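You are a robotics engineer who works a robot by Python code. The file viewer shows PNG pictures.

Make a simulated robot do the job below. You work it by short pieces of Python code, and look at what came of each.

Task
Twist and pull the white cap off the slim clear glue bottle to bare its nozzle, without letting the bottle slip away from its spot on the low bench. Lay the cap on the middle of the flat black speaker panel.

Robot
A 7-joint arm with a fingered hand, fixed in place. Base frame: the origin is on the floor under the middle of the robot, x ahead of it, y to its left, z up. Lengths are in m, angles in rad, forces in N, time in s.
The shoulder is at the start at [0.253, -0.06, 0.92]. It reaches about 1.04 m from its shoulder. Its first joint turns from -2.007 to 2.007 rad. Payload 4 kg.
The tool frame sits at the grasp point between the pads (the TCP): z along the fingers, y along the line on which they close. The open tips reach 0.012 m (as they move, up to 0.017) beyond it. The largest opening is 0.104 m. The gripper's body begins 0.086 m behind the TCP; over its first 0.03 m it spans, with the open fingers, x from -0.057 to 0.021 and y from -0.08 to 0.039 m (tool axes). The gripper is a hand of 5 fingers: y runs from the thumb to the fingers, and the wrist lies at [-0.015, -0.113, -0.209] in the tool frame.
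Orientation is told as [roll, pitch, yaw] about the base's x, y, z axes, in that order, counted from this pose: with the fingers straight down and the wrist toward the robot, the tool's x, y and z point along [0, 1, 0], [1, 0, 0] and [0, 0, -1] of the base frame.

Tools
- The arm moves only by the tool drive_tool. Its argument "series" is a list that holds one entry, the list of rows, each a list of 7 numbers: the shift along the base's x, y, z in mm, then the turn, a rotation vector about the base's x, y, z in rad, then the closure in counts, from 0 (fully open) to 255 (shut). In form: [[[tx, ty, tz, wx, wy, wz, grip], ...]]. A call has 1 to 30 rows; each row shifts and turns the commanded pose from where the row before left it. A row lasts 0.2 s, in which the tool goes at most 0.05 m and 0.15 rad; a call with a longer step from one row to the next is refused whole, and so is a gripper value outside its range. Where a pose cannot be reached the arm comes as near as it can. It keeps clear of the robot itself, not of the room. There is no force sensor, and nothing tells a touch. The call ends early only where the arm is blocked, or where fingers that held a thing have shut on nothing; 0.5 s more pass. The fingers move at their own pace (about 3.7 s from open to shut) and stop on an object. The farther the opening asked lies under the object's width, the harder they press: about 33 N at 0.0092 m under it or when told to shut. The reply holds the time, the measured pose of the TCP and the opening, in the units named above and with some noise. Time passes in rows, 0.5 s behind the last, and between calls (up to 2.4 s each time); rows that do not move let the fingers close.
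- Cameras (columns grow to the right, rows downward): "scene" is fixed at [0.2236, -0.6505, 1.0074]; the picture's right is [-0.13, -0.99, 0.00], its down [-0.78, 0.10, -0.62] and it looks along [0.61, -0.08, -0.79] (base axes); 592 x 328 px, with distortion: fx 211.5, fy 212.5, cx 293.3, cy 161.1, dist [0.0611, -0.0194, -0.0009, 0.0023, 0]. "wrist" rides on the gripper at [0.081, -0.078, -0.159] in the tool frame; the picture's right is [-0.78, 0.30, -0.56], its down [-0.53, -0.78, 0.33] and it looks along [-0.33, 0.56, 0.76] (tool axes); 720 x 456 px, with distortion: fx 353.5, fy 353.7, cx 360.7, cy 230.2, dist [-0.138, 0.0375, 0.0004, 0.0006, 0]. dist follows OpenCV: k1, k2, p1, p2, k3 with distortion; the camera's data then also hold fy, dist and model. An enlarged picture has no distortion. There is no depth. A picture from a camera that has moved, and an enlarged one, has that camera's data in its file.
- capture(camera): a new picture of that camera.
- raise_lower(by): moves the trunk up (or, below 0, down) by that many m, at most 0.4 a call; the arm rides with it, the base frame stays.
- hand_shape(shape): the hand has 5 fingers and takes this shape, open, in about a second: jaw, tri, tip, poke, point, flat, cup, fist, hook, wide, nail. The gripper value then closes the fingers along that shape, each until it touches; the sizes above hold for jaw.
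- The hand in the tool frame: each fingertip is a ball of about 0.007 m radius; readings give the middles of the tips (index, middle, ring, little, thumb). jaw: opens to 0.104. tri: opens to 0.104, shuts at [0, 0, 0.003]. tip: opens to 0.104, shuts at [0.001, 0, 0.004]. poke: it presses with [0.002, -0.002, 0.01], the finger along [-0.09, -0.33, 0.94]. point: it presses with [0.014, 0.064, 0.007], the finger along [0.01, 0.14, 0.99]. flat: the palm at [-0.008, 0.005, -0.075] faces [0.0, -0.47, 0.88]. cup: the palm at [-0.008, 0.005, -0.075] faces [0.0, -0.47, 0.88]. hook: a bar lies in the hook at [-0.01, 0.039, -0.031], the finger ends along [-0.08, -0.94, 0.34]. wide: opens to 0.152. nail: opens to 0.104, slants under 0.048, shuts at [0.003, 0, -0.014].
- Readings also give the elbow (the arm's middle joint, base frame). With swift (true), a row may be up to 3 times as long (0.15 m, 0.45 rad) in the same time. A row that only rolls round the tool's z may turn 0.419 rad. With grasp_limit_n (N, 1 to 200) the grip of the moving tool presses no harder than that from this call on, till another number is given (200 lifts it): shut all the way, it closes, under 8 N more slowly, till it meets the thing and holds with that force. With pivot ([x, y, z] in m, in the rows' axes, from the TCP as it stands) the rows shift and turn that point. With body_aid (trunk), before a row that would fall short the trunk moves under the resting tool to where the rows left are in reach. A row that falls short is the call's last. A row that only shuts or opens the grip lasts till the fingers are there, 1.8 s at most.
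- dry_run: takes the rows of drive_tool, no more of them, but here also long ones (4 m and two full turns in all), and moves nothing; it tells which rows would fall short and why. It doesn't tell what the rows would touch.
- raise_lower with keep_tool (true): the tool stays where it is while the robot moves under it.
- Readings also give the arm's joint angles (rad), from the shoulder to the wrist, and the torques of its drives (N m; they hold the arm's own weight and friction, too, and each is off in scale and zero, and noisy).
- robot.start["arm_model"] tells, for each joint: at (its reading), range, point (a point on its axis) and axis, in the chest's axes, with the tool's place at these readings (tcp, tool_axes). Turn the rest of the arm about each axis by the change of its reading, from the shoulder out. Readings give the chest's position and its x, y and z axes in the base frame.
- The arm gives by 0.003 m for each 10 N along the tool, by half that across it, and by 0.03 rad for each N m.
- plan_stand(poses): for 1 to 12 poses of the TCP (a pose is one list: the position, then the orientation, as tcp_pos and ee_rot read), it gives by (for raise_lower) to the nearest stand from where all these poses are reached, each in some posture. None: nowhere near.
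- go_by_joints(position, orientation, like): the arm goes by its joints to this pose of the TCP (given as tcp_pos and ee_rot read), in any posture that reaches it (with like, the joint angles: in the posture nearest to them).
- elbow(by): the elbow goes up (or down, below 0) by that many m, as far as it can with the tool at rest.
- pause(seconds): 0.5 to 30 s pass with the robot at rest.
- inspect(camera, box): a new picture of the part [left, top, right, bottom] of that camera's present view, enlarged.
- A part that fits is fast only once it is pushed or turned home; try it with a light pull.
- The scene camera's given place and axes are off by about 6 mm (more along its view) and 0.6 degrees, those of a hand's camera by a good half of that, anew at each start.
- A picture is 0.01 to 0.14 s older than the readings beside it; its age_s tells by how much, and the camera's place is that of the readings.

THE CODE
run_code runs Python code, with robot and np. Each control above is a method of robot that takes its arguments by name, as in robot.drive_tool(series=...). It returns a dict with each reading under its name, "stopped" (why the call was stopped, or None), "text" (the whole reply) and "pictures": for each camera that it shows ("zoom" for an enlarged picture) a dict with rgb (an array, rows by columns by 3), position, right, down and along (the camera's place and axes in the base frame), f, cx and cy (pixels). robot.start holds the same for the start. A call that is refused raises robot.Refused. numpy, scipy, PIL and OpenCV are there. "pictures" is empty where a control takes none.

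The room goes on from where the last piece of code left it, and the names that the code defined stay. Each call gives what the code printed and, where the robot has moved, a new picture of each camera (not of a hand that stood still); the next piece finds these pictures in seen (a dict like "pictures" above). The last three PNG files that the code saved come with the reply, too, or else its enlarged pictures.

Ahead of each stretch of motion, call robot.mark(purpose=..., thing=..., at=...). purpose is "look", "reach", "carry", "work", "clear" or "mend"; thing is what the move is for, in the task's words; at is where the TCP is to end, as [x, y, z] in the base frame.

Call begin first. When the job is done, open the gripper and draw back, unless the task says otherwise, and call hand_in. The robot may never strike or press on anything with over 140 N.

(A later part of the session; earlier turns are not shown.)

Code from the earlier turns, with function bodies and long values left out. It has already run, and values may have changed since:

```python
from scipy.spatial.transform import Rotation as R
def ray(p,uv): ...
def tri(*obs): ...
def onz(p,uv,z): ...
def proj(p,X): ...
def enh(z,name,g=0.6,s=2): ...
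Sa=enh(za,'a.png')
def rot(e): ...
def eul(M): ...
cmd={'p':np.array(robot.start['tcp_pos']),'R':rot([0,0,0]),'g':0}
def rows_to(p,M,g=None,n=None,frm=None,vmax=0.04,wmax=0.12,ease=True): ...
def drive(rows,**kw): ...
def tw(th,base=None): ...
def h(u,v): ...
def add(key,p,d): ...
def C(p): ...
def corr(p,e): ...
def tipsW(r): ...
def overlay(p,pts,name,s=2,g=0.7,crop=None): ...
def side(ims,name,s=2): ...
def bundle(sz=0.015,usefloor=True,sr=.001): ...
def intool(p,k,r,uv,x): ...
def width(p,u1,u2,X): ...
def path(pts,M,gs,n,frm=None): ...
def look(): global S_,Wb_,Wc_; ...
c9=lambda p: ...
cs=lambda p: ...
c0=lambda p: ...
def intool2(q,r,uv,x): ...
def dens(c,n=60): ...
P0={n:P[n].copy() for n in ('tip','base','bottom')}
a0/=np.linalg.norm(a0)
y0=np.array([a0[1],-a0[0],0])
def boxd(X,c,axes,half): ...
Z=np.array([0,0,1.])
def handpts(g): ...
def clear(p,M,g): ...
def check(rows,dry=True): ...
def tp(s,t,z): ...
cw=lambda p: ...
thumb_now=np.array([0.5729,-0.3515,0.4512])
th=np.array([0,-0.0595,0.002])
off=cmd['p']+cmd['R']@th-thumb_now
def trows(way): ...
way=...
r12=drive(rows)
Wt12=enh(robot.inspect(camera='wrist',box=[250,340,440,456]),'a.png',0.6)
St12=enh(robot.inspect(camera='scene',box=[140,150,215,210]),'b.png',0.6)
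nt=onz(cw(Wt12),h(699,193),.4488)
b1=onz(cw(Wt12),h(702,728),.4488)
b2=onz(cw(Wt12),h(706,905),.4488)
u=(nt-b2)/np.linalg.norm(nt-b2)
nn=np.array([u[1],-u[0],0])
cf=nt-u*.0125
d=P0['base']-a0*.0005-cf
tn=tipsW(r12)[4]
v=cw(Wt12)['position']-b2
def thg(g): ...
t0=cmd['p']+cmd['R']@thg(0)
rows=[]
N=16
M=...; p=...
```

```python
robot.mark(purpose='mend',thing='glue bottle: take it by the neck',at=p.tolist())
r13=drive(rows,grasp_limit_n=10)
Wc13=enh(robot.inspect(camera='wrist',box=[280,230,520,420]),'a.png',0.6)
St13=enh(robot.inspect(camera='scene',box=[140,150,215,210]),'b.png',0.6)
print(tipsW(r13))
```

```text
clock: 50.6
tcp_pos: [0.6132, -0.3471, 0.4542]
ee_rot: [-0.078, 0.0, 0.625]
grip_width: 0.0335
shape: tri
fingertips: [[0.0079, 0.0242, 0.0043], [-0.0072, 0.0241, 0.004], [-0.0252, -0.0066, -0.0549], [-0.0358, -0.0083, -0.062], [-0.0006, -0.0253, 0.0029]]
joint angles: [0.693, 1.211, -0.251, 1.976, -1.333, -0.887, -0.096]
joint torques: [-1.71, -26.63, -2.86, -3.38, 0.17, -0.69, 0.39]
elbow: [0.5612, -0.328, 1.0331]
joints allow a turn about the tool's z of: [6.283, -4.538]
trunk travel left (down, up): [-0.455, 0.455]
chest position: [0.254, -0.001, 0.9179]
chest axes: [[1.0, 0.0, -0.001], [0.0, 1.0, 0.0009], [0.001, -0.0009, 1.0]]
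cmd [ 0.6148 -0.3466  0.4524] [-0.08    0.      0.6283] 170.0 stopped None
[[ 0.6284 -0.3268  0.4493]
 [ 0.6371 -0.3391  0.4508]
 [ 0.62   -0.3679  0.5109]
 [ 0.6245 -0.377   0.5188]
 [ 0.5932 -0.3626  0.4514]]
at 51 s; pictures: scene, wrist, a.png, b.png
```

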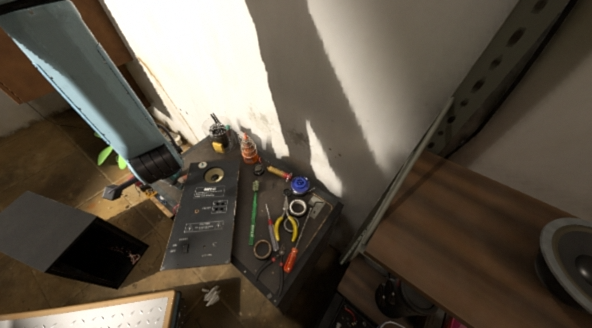

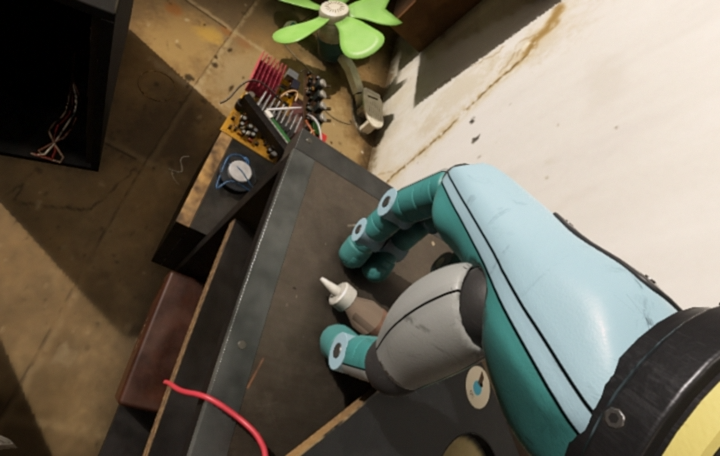

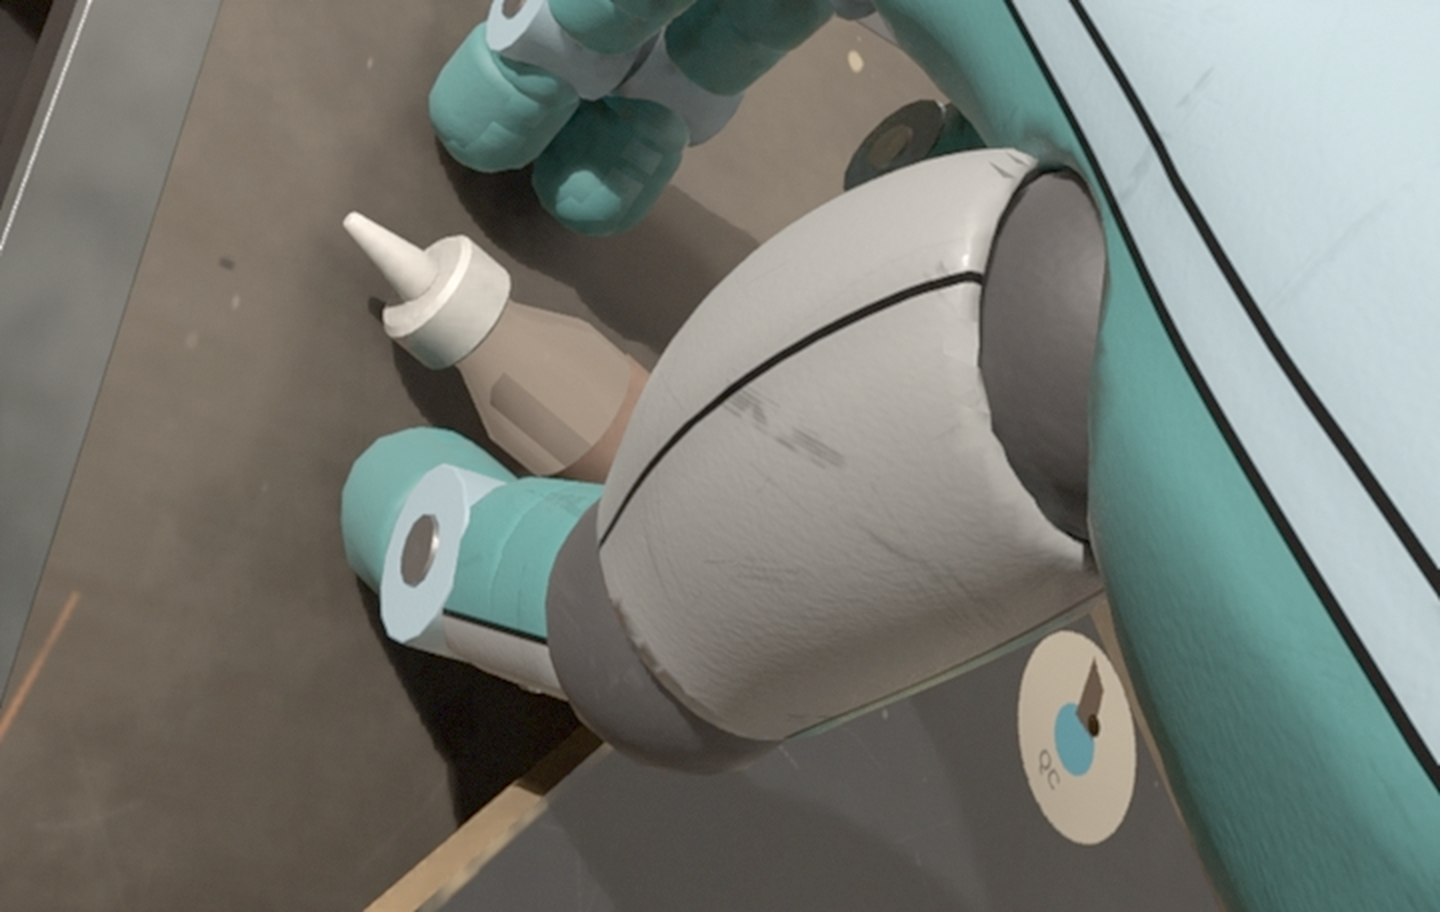

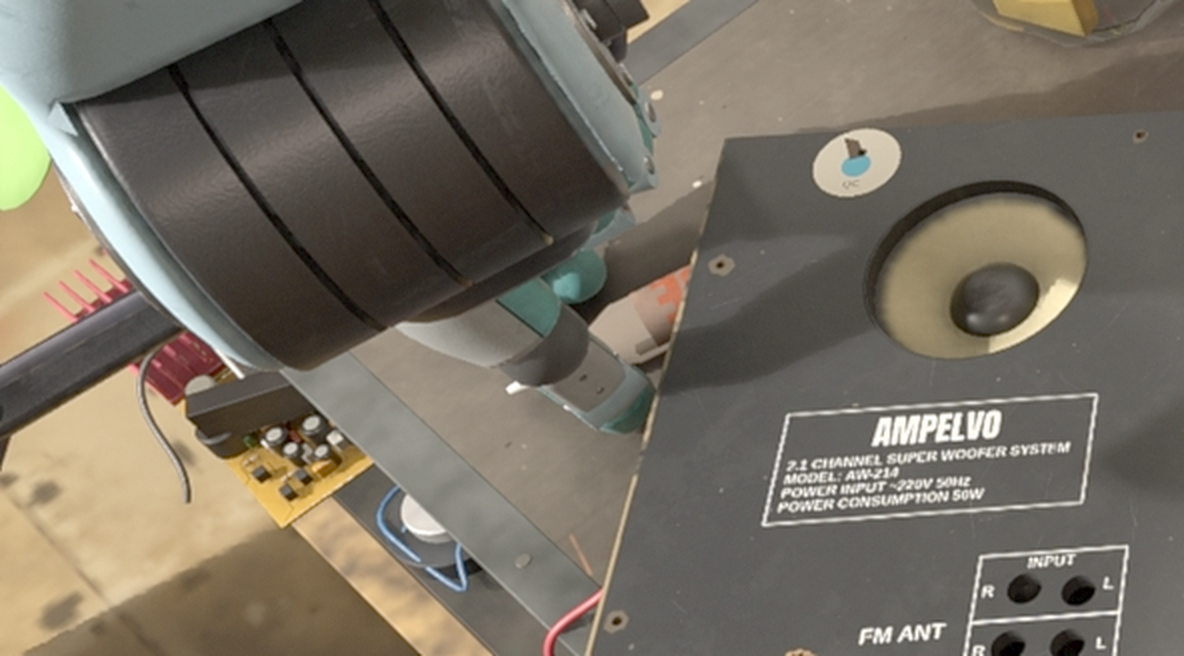

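```python
nt=onz(cw(Wc13),h(349,217),.4488);cf=onz(cw(Wc13),h(422,281),.4488);b1=onz(cw(Wc13),h(538,380),.4488);b2=onz(cw(Wc13),h(581,414),.4488)
u=(nt-b2)/np.linalg.norm(nt-b2);nn=np.array([u[1],-u[0],0]);print(nt,cf,b1,b2,u,np.degrees(np.arctan2(-u[0],u[1])))
for t in tipsW(r13)[[0,1,4]]: print((t-cf)@u,(t-cf)@nn,t[2])
print('shoulder s',(b1-cf)@u,'label s',(b2-cf)@u)
bias=np.array(r13['tcp_pos'])-cmd['p']
for s in (-.012,-.02,-.024,-.028):
  for rl in (-.08,-.15):
    M=rot([rl,0,np.arctan2(-u[0],u[1])]);p=cf+u*s;p[2]=.4525
    print(s,rl,clear(p,M,185),clear(p,M,215))
```

```text
[ 0.6027 -0.3295  0.4488] [ 0.6083 -0.3402  0.4488] [ 0.6178 -0.3579  0.4488] [ 0.6216 -0.3645  0.4488] [-0.4753  0.8798  0.    ] 28.38067222090583
0.002220868258432535 0.02408382368608145 0.4492974986062358
-0.012696598064517412 0.02592814630129908 0.45077319254288034
-0.01247436678938796 -0.02391903466100657 0.45135556988748815
shoulder s -0.020053058480652277 label s -0.027673591502911935
-0.012 -0.08 {'bench': 0.4, 'panel': 7.2, 'base': 347.8, 'spk': 294.7} {'bench': 0.2, 'panel': 7.2, 'base': 350.3, 'spk': 296.9}
-0.012 -0.15 {'bench': -0.2, 'panel': 10.4, 'base': 347.9, 'spk': 294.8} {'bench': -0.3, 'panel': 10.4, 'base': 350.4, 'spk': 296.9}
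-0.02 -0.08 {'bench': 0.4, 'panel': 3.1, 'base': 351.5, 'spk': 301.5} {'bench': 0.2, 'panel': 3.1, 'base': 354.0, 'spk': 303.6}
-0.02 -0.15 {'bench': -0.2, 'panel': 5.2, 'base': 351.6, 'spk': 301.6} {'bench': -0.3, 'panel': 5.6, 'base': 354.1, 'spk': 303.7}
-0.024 -0.08 {'bench': 0.4, 'panel': 0.5, 'base': 353.4, 'spk': 305.0} {'bench': 0.2, 'panel': 0.5, 'base': 355.9, 'spk': 307.0}
-0.024 -0.15 {'bench': -0.2, 'panel': 1.7, 'base': 353.5, 'spk': 305.0} {'bench': -0.3, 'panel': 3.0, 'base': 356.0, 'spk': 307.1}
-0.028 -0.08 {'bench': 0.4, 'panel': -2.7, 'base': 355.4, 'spk': 308.4} {'bench': 0.2, 'panel': -1.5, 'base': 357.8, 'spk': 310.4}
-0.028 -0.15 {'bench': -0.2, 'panel': -1.7, 'base': 355.5, 'spk': 308.5} {'bench': -0.3, 'panel': 0.5, 'base': 358.0, 'spk': 310.5}
at 51 s; pictures: none, as the robot has not moved
```

```python
M=rot([-0.05,-0.01,np.arctan2(-u[0],u[1])]);p=cf-u*0.0125;p[2]=.4526;p=p-bias
rows=rows_to(p,M,g=190,n=3)+[[0,0,0,0,0,0,255]]*2
r14=drive(rows,grasp_limit_n=3)
Wc14=enh(robot.inspect(camera='wrist',box=[280,230,520,420]),'a.png',0.6)
St14=enh(robot.inspect(camera='scene',box=[140,150,215,210]),'b.png',0.6)
print(tipsW(r14))
```

```text
clock: 52.4
tcp_pos: [0.615, -0.3527, 0.4516]
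ee_rot: [-0.049, -0.01, 0.496]
grip_width: 0.0281
shape: tri
fingertips: [[0.0071, 0.0188, 0.003], [-0.0092, 0.0207, 0.0031], [-0.0256, -0.0065, -0.0604], [-0.036, -0.0062, -0.0658], [0.0009, -0.0188, 0.0018]]
joint angles: [0.716, 1.213, -0.236, 1.983, -1.262, -0.881, -0.042]
joint torques: [-0.6, -24.97, -2.71, -2.81, 0.15, -0.62, 0.27]
elbow: [0.5565, -0.3363, 1.0292]
joints allow a turn about the tool's z of: [6.283, -4.538]
trunk travel left (down, up): [-0.455, 0.455]
chest position: [0.254, -0.001, 0.9179]
chest axes: [[1.0, 0.0, -0.001], [0.0, 1.0, 0.0009], [0.001, -0.0009, 1.0]]
cmd [ 0.6158 -0.3508  0.4508] [-0.05   -0.01    0.4953] 255.0 stopped None
[[ 0.6283 -0.3376  0.4484]
 [ 0.6377 -0.3511  0.4492]
 [ 0.6195 -0.376   0.5131]
 [ 0.6245 -0.3848  0.519 ]
 [ 0.5981 -0.3609  0.4496]]
at 52 s; pictures: scene, wrist, a.png, b.png
```

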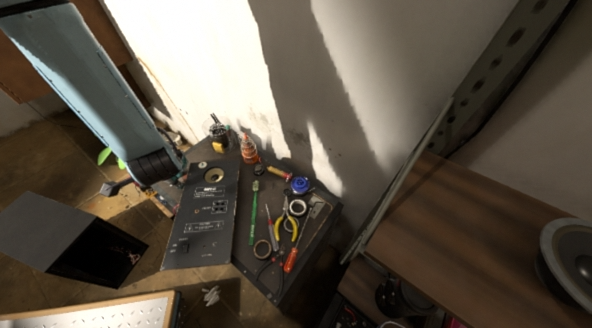

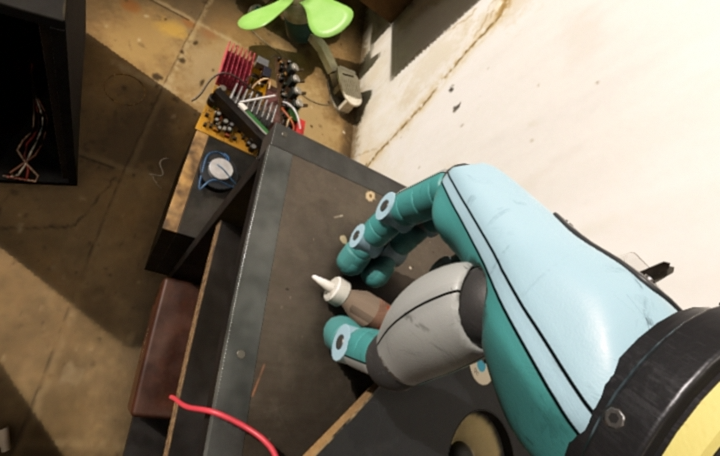

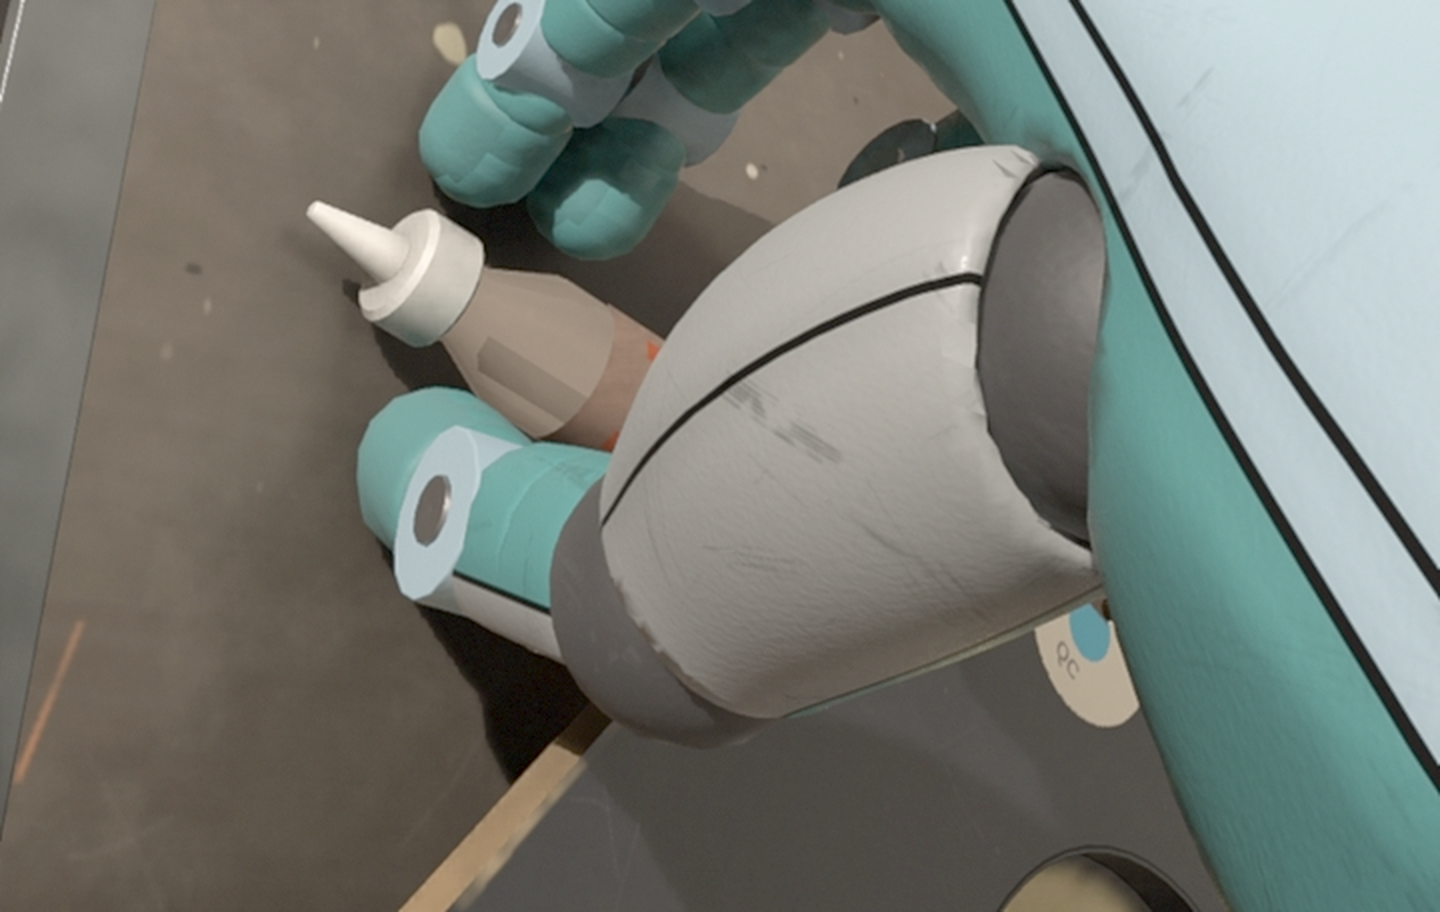

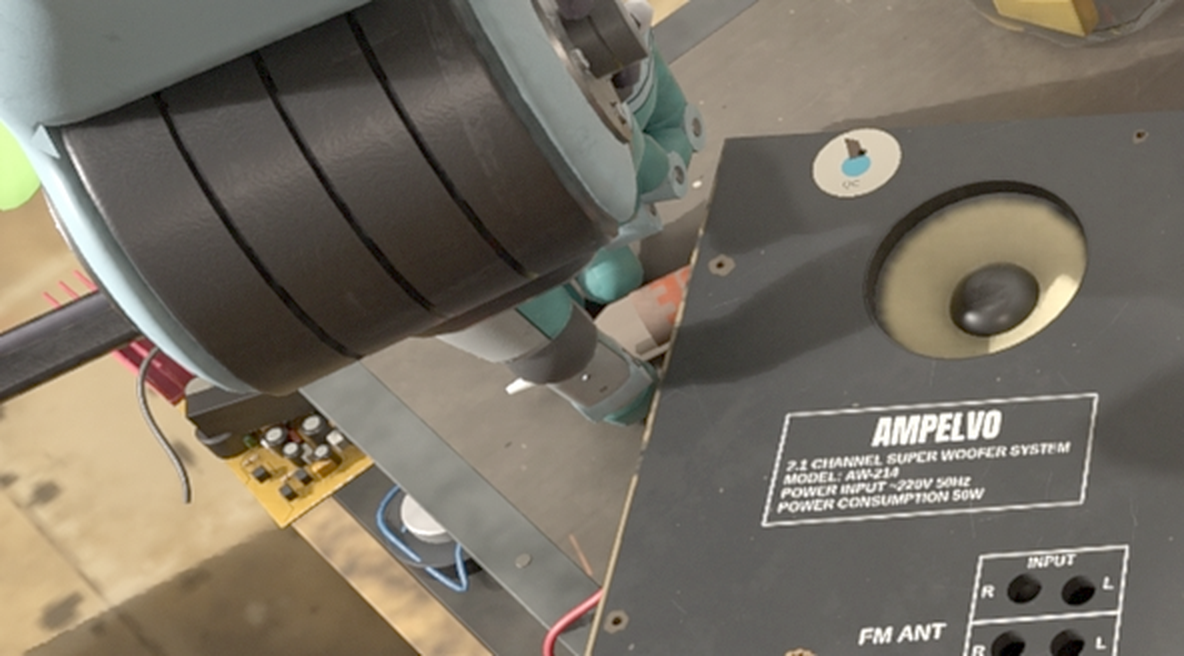

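```python
r14=drive([[0,0,0,0,0,0,255]]*4,grasp_limit_n=4)
Wc14=enh(robot.inspect(camera='wrist',box=[280,230,520,420]),'a.png',0.6)
St14=enh(robot.inspect(camera='scene',box=[140,150,215,210]),'b.png',0.6)
print(tipsW(r14))
```

```text
clock: 53.8
tcp_pos: [0.6154, -0.3527, 0.4515]
ee_rot: [-0.049, -0.012, 0.496]
grip_width: 0.0201
shape: tri
fingertips: [[0.0093, 0.0153, 0.0031], [-0.009, 0.0159, 0.0031], [-0.0246, -0.0058, -0.0619], [-0.0361, -0.0076, -0.0689], [-0.0001, -0.0139, 0.002]]
joint angles: [0.716, 1.215, -0.234, 1.981, -1.262, -0.883, -0.042]
joint torques: [-1.6, -25.02, -2.86, -1.87, -0.1, -0.53, 0.2]
elbow: [0.5584, -0.3349, 1.0298]
joints allow a turn about the tool's z of: [6.283, -4.538]
trunk travel left (down, up): [-0.455, 0.455]
chest position: [0.254, -0.001, 0.9179]
chest axes: [[1.0, 0.0, -0.001], [0.0, 1.0, 0.0009], [0.001, -0.0009, 1.0]]
cmd [ 0.6158 -0.3508  0.4508] [-0.05   -0.01    0.4953] 255.0 stopped None
[[ 0.6245 -0.3374  0.4481]
 [ 0.6338 -0.3532  0.449 ]
 [ 0.6199 -0.3748  0.5145]
 [ 0.6235 -0.3855  0.522 ]
 [ 0.6033 -0.3595  0.4493]]
at 54 s; pictures: scene, wrist, a.png, b.png
```

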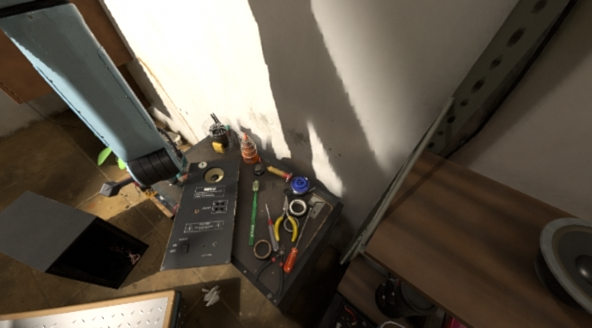

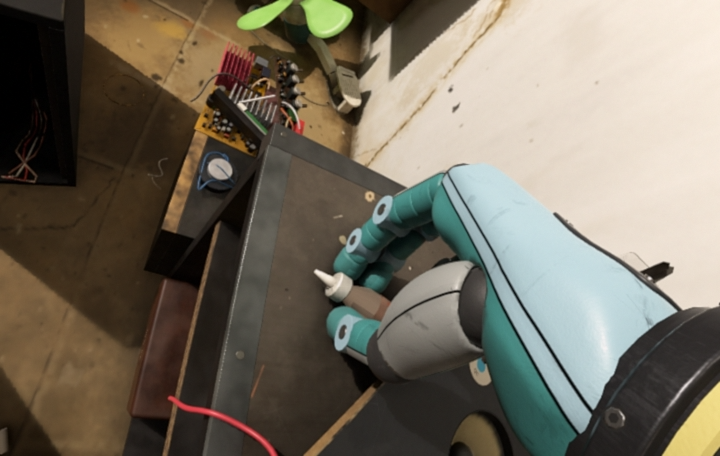

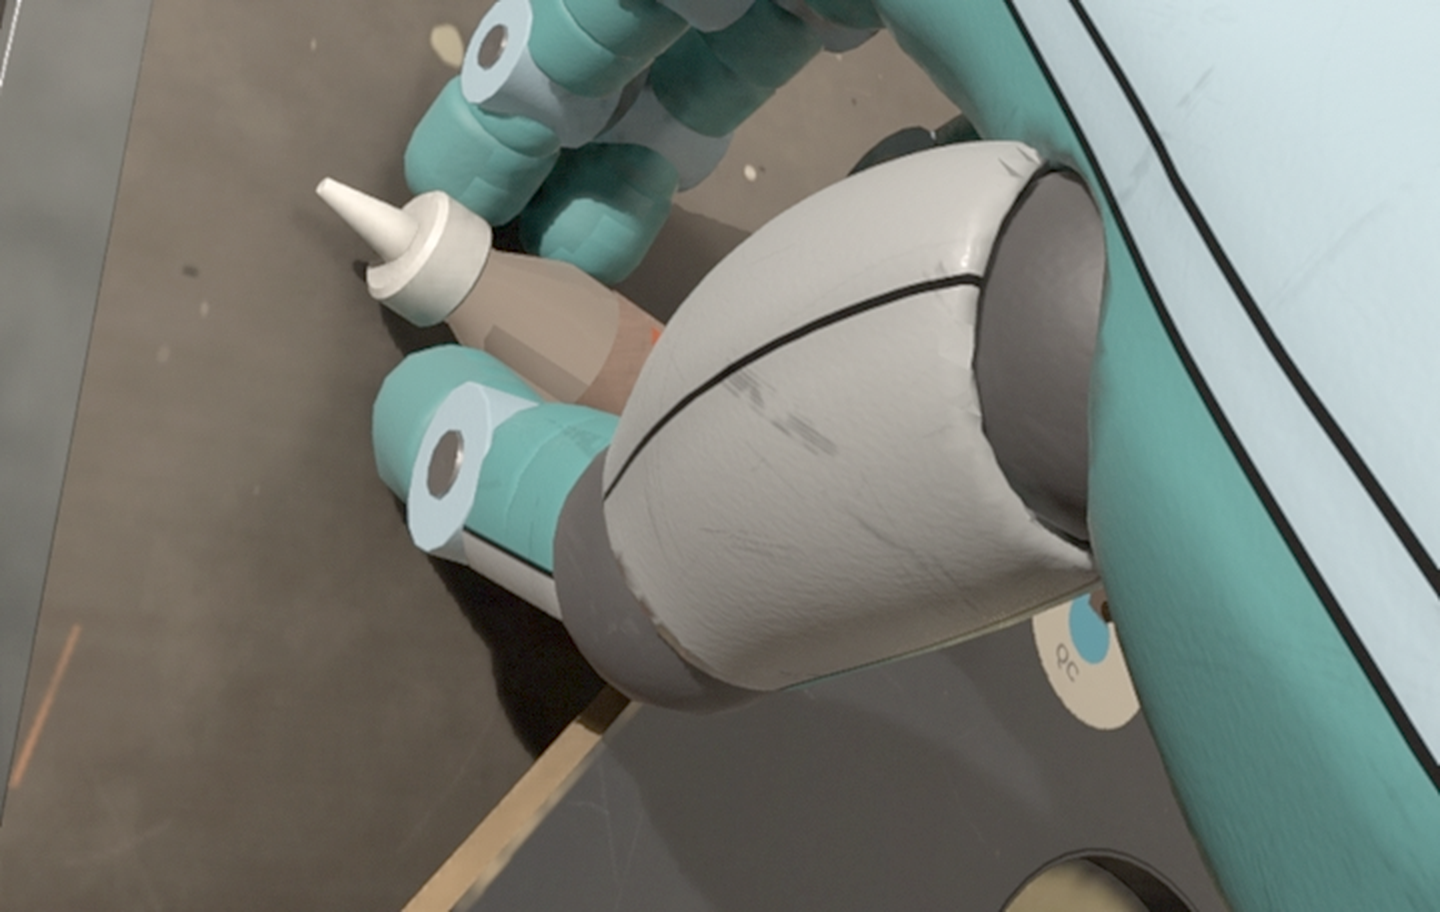

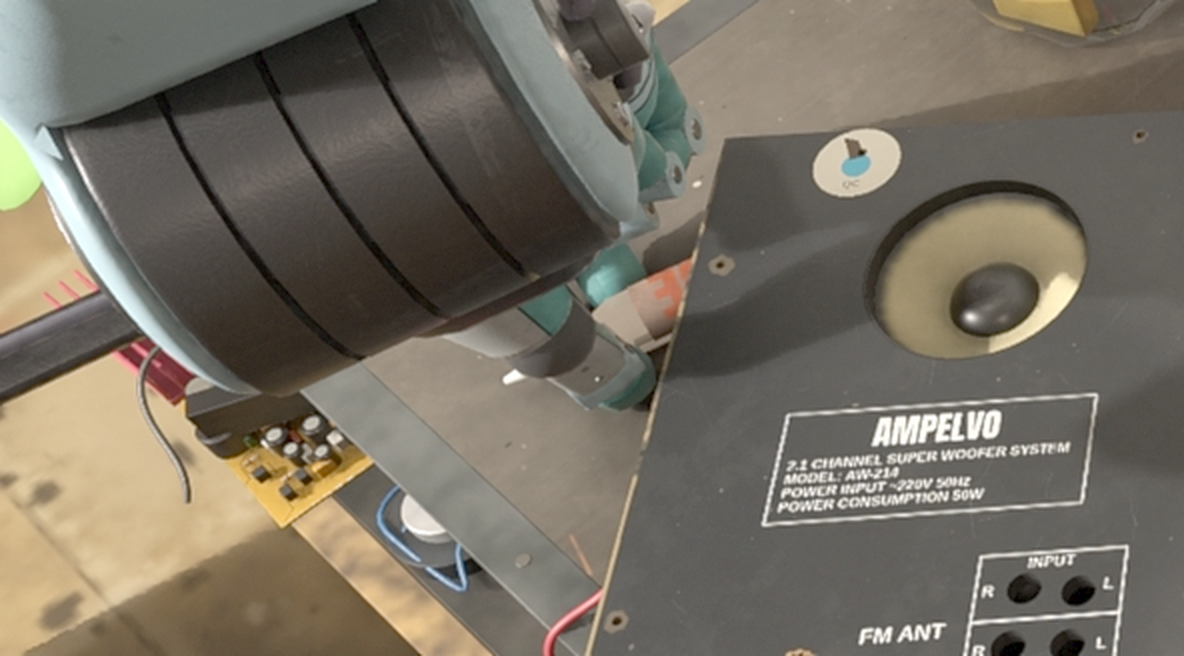

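```python
nt=onz(cw(Wc14),h(322,184),.4488);cf=onz(cw(Wc14),h(404,241),.4488);b2=onz(cw(Wc14),h(575,358),.4488)
u=(nt-b2)/np.linalg.norm(nt-b2);print(cf,u,np.degrees(np.arctan2(-u[0],u[1])))
dyaw=np.arctan2(-a0[0],a0[1])-np.arctan2(-u[0],u[1]);Q=R.from_rotvec([0,0,dyaw]).as_matrix()
bias=np.array(r14['tcp_pos'])-cmd['p']
CF0=P0['base']-a0*.0005
pt=CF0-y0*.031+Q@(np.array(r14['tcp_pos'])-cf)-np.array([-.0012,-.0003,0]);pt[2]=cmd['p'][2]+.0005
robot.mark(purpose='mend',thing='glue bottle back to its spot',at=pt.tolist())
r15=drive(rows_to(pt,Q@cmd['R'],n=10),grasp_limit_n=4)
Wc15=enh(robot.inspect(camera='wrist',box=[280,230,520,420]),'a.png',0.6)
S15=enh(robot.inspect(camera='scene',box=[135,162,190,204]),'b.png',0.6)
print(tipsW(r15))
```

```text
[ 0.6106 -0.3391  0.4488] [-0.4418  0.8971  0.    ] 26.216005798111063
clock: 56.3
tcp_pos: [0.5662, -0.3174, 0.4516]
ee_rot: [-0.047, -0.006, 0.822]
grip_width: 0.0172
shape: tri
fingertips: [[0.0087, 0.0141, 0.0028], [-0.009, 0.0159, 0.0031], [-0.0249, -0.0063, -0.0617], [-0.0369, -0.0066, -0.0668], [0.0011, -0.0125, 0.0018]]
joint angles: [0.695, 1.223, -0.288, 2.032, -1.484, -0.929, -0.199]
joint torques: [-0.53, -24.69, -2.27, -1.93, -0.21, -1.07, 0.35]
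elbow: [0.5608, -0.3303, 1.0269]
joints allow a turn about the tool's z of: [6.283, -4.189]
trunk travel left (down, up): [-0.455, 0.455]
chest position: [0.2541, -0.0011, 0.9179]
chest axes: [[1.0, 0.0, -0.0011], [0.0, 1.0, 0.0009], [0.0011, -0.0009, 1.0]]
cmd [ 0.5683 -0.3164  0.4513] [-0.05   -0.01    0.8256] 255.0 stopped None
[[ 0.5695 -0.3012  0.4485]
 [ 0.5837 -0.312   0.449 ]
 [ 0.5778 -0.3372  0.5144]
 [ 0.5861 -0.3455  0.52  ]
 [ 0.557  -0.3259  0.4497]]
at 56 s; pictures: scene, wrist, a.png, b.png
```

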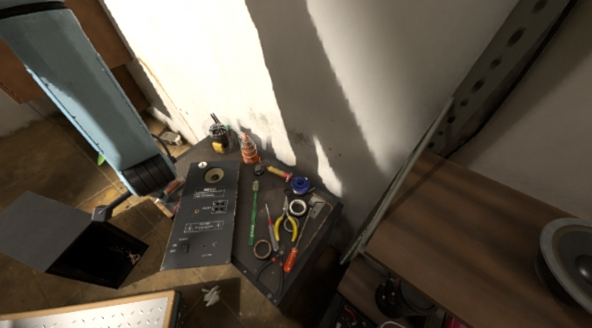

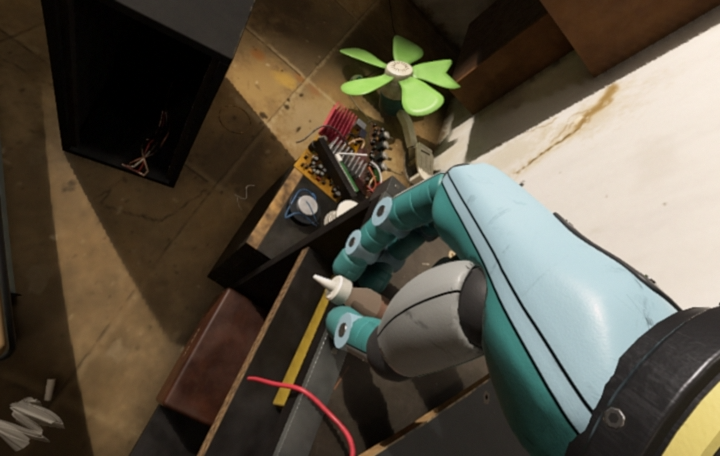

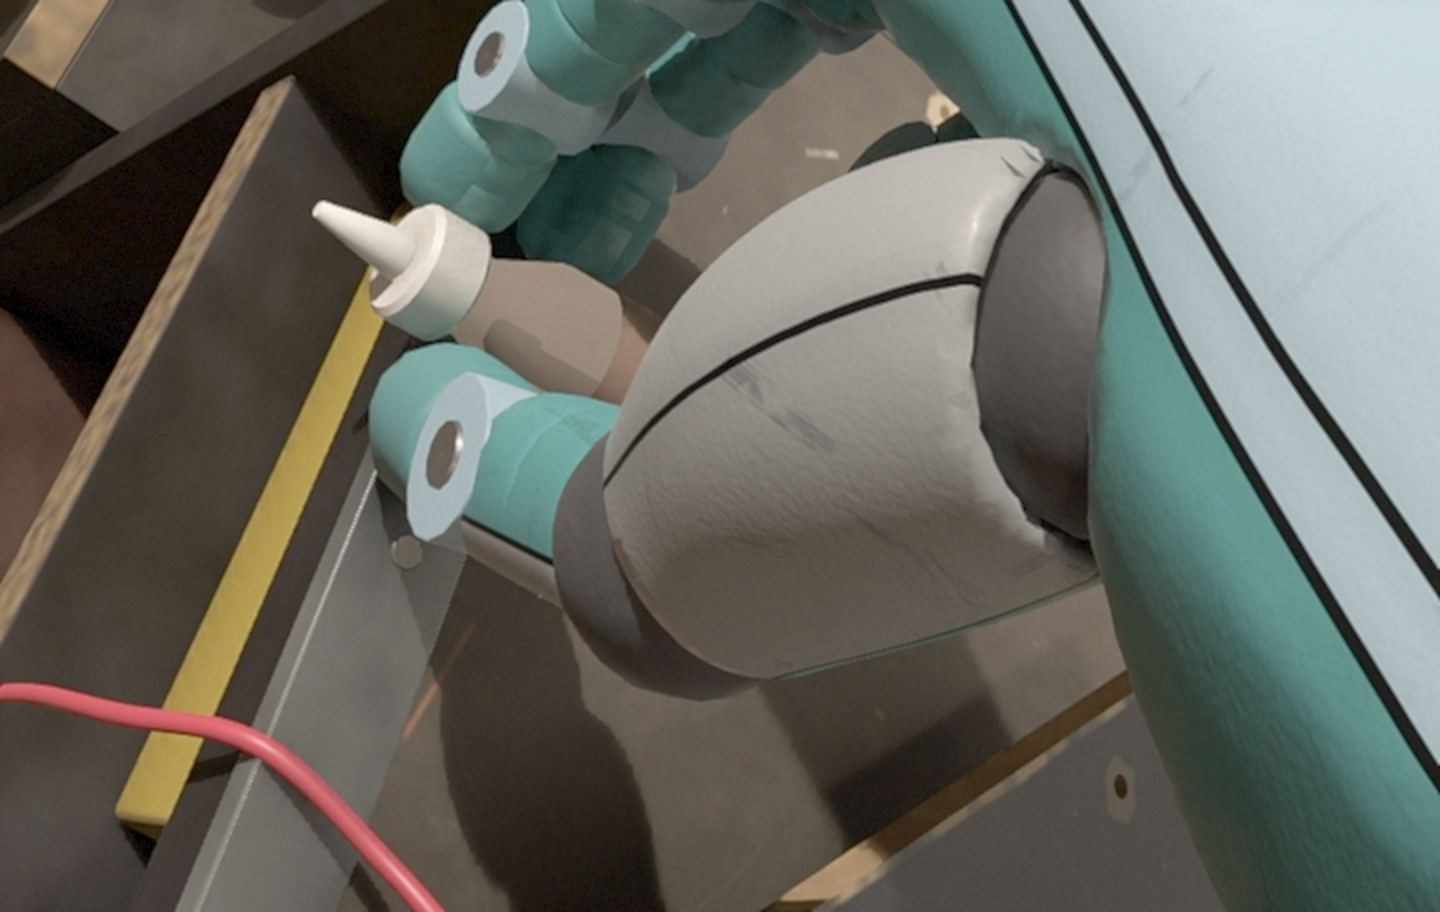

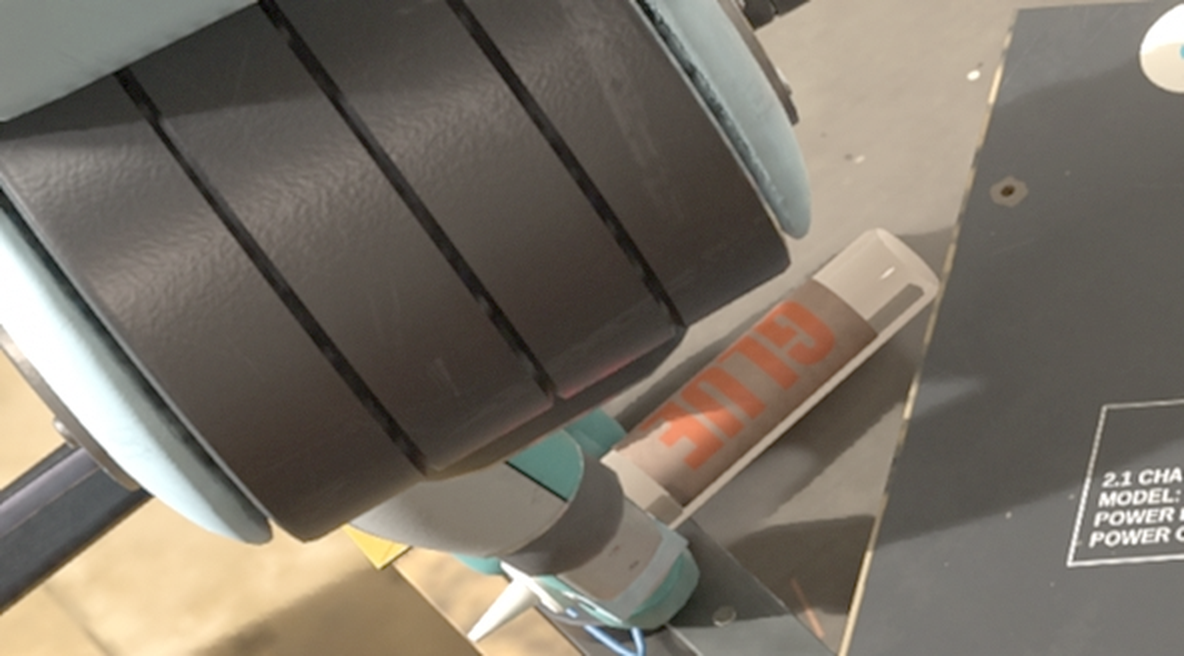

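```python
nt=onz(cs(S15),h(473,638),.4488);bb=onz(cs(S15),h(908,259),.4488)
print(tri((cs(S15),h(473,638)),(cw(Wc15),h(317,208))))
bb0=onz(cs(Sa),h(829,191),.4488);nt0=onz(cs(Sa),h(420,496),.4488)+a0*.012
u=(nt-bb)/np.linalg.norm(nt-bb);print(nt,bb,np.linalg.norm(nt-bb),np.degrees(np.arctan2(-u[0],u[1])))
print('off',(nt-nt0)@a0,(nt-nt0)@y0,(bb-bb0)@a0,(bb-bb0)@y0)
dyaw=np.arctan2(-a0[0],a0[1])-np.arctan2(-u[0],u[1]);Q=R.from_rotvec([0,0,dyaw]).as_matrix()
pt=nt0-y0*.0295+Q@(cmd['p']-nt);pt[2]=cmd['p'][2]-.0005;print(dyaw,pt-cmd['p'])
```

```text
(array([ 0.5507, -0.298 ,  0.4444]), [0.0002, 0.0002])
[ 0.5483 -0.3007  0.4488] [ 0.6229 -0.3637  0.4488] 0.09767671874700266 49.8236438942284
off -0.0018066094097650715 -0.03464409496047936 0.00016858763887910464 -0.026272905412663614
-0.08173621571238543 [ 0.001   0.0033 -0.0005]
at 56 s; pictures: none, as the robot has not moved
```

```python
pt=pt-y0*.001
rows=rows_to(pt,Q@cmd['R'],n=3)+[[0,0,0,0,0,0,215],[0,0,0,0,0,0,200],[0,0,0,0,0,0,170]]
r16=drive(rows,grasp_limit_n=4)
Wc16=enh(robot.inspect(camera='wrist',box=[280,230,520,420]),'a.png',0.6)
S16=enh(robot.inspect(camera='scene',box=[135,162,190,204]),'b.png',0.6)
print(tipsW(r16))
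```

```text
clock: 58.9
tcp_pos: [0.568, -0.315, 0.4509]
ee_rot: [-0.049, -0.006, 0.746]
grip_width: 0.0344
shape: tri
fingertips: [[0.0079, 0.0218, 0.0049], [-0.0087, 0.0225, 0.0031], [-0.025, -0.007, -0.0579], [-0.0357, -0.0069, -0.0651], [0.0008, -0.0245, 0.002]]
joint angles: [0.705, 1.222, -0.272, 2.059, -1.403, -0.923, -0.211]
joint torques: [-1.26, -24.31, -1.87, -2.23, -0.03, -1.08, 0.33]
elbow: [0.5593, -0.3369, 1.0285]
joints allow a turn about the tool's z of: [6.283, -4.363]
trunk travel left (down, up): [-0.455, 0.455]
chest position: [0.254, -0.001, 0.9179]
chest axes: [[1.0, 0.0, -0.001], [0.0, 1.0, 0.0009], [0.001, -0.0009, 1.0]]
cmd [ 0.5686 -0.3138  0.4508] [-0.05   -0.01    0.7439] 170.0 stopped None
[[ 0.5788 -0.2946  0.4457]
 [ 0.5905 -0.3062  0.4484]
 [ 0.5776 -0.3362  0.5099]
 [ 0.5847 -0.3438  0.5176]
 [ 0.5495 -0.3311  0.4487]]
at 59 s; pictures: scene, wrist, a.png, b.png
```

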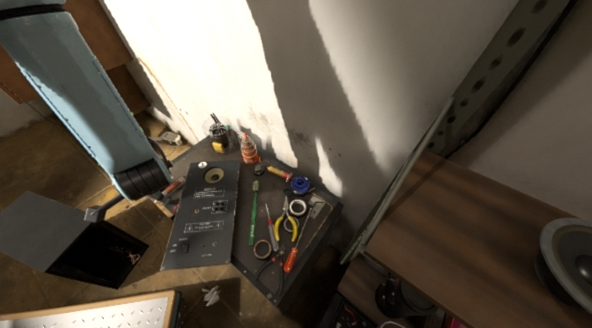

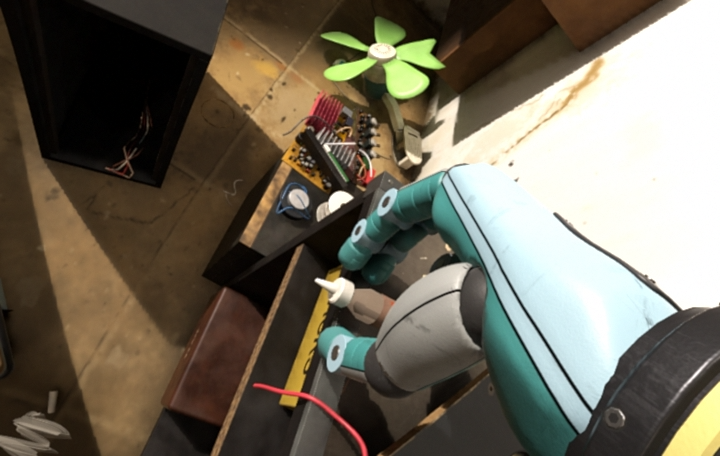

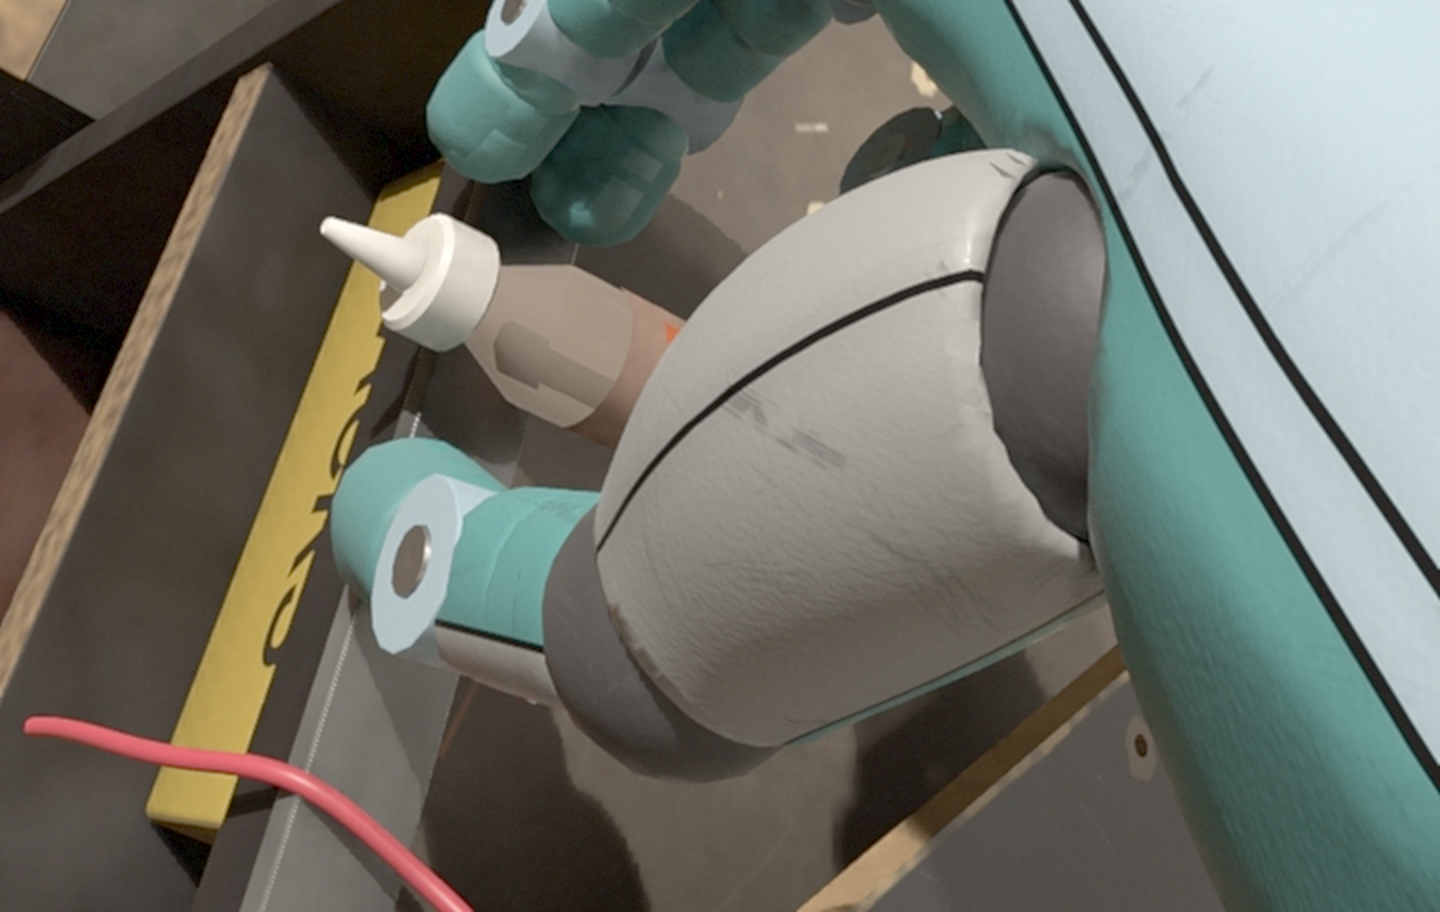

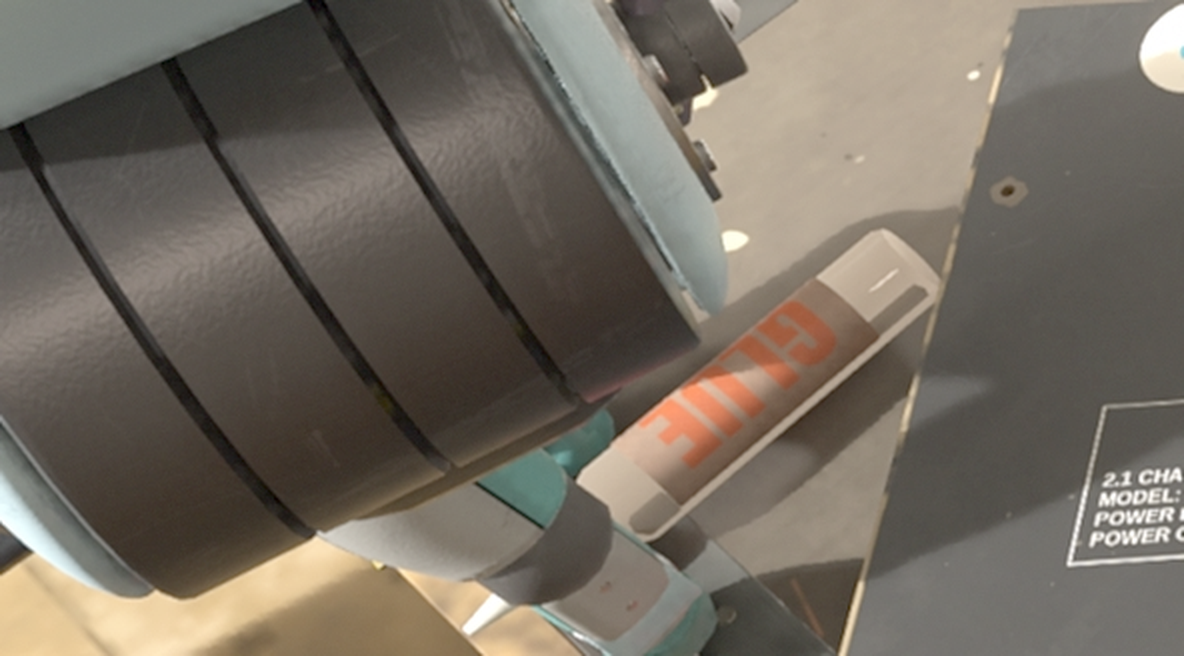

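```python
nt=onz(cw(Wc16),h(326,225),.4488);b2=onz(cw(Wc16),h(592,357),.4488);nts=onz(cs(S16),h(466,633),.4488);bb=onz(cs(S16),h(912,259),.4488)
u=(nts-bb)/np.linalg.norm(nts-bb);nn=np.array([u[1],-u[0],0]);print(nt,nts,bb,(b2-bb)@nn,np.degrees(np.arctan2(-u[0],u[1])))
mid=b2-u*0.022-nn*((b2-bb)@nn)*.5;mid0=bb0+a0*.037;print('to roll',(mid0-mid)@nn,(mid0-mid)@u)
tn=np.array(r16['tcp_pos'])+rot(r16['ee_rot'])@np.array([0.0003,-0.0248,0.0025]);tn[2]+=0.0004
def stroke(ph,D=.016): return mid+nn*(.0168*np.radians(ph+55)+D*np.sin(np.radians(ph)))+Z*D*np.cos(np.radians(ph))
pts=[tn+(stroke(-55)-nn*.008-tn)*f+Z*dz for f,dz in ((.15,.003),(.5,.003),(.85,.001),(1,0))]+[stroke(-55)-nn*.003]+[stroke(ph) for ph in (-55,-46,-37,-28,-19,-10,-3,0)]
rows=[];pv=tn
for w in pts: rows.append([*((w-pv)*1000),0,0,0,170]);pv=w
robot.mark(purpose='mend',thing='glue bottle: roll it onto its spot',at=(cmd['p']+stroke(48)-tn).tolist())
r17=drive(rows)
Wc17=enh(robot.inspect(camera='wrist',box=[240,260,480,450]),'a.png',0.6)
S17=enh(robot.inspect(camera='scene',box=[135,162,190,204]),'b.png',0.6)
print(tipsW(r17),pv)
```

```text
[ 0.5501 -0.2972  0.4488] [ 0.5495 -0.2992  0.4488] [ 0.6228 -0.3645  0.4488] 0.0019014849091202354 48.31230626823345
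to roll 0.027965223591808287 -0.0012729494482011142
clock: 62.0
tcp_pos: [0.6242, -0.31, 0.4666]
ee_rot: [-0.049, -0.007, 0.746]
grip_width: 0.0349
shape: tri
fingertips: [[0.0079, 0.0246, 0.0036], [-0.0096, 0.0233, 0.0036], [-0.0244, -0.0074, -0.0552], [-0.0369, -0.0077, -0.0624], [0.0003, -0.025, 0.0029]]
joint angles: [0.634, 1.176, -0.241, 2.0, -1.421, -0.88, -0.068]
joint torques: [-1.54, -26.9, -2.36, -3.51, 0.13, -0.97, 0.38]
elbow: [0.5769, -0.3095, 1.0445]
joints allow a turn about the tool's z of: [6.283, -4.363]
trunk travel left (down, up): [-0.455, 0.455]
chest position: [0.2541, -0.001, 0.9179]
chest axes: [[1.0, 0.0, -0.0011], [0.0, 1.0, 0.0009], [0.0011, -0.0009, 1.0]]
cmd [ 0.6254 -0.3092  0.467 ] [-0.05   -0.01    0.7439] 170.0 stopped None
[[ 0.6371 -0.2876  0.4628]
 [ 0.648  -0.3013  0.4636]
 [ 0.6332 -0.3312  0.5229]
 [ 0.6412 -0.3404  0.5307]
 [ 0.6057 -0.3268  0.4635]] [ 0.6065 -0.3271  0.4648]
at 62 s; pictures: scene, wrist, a.png, b.png
```

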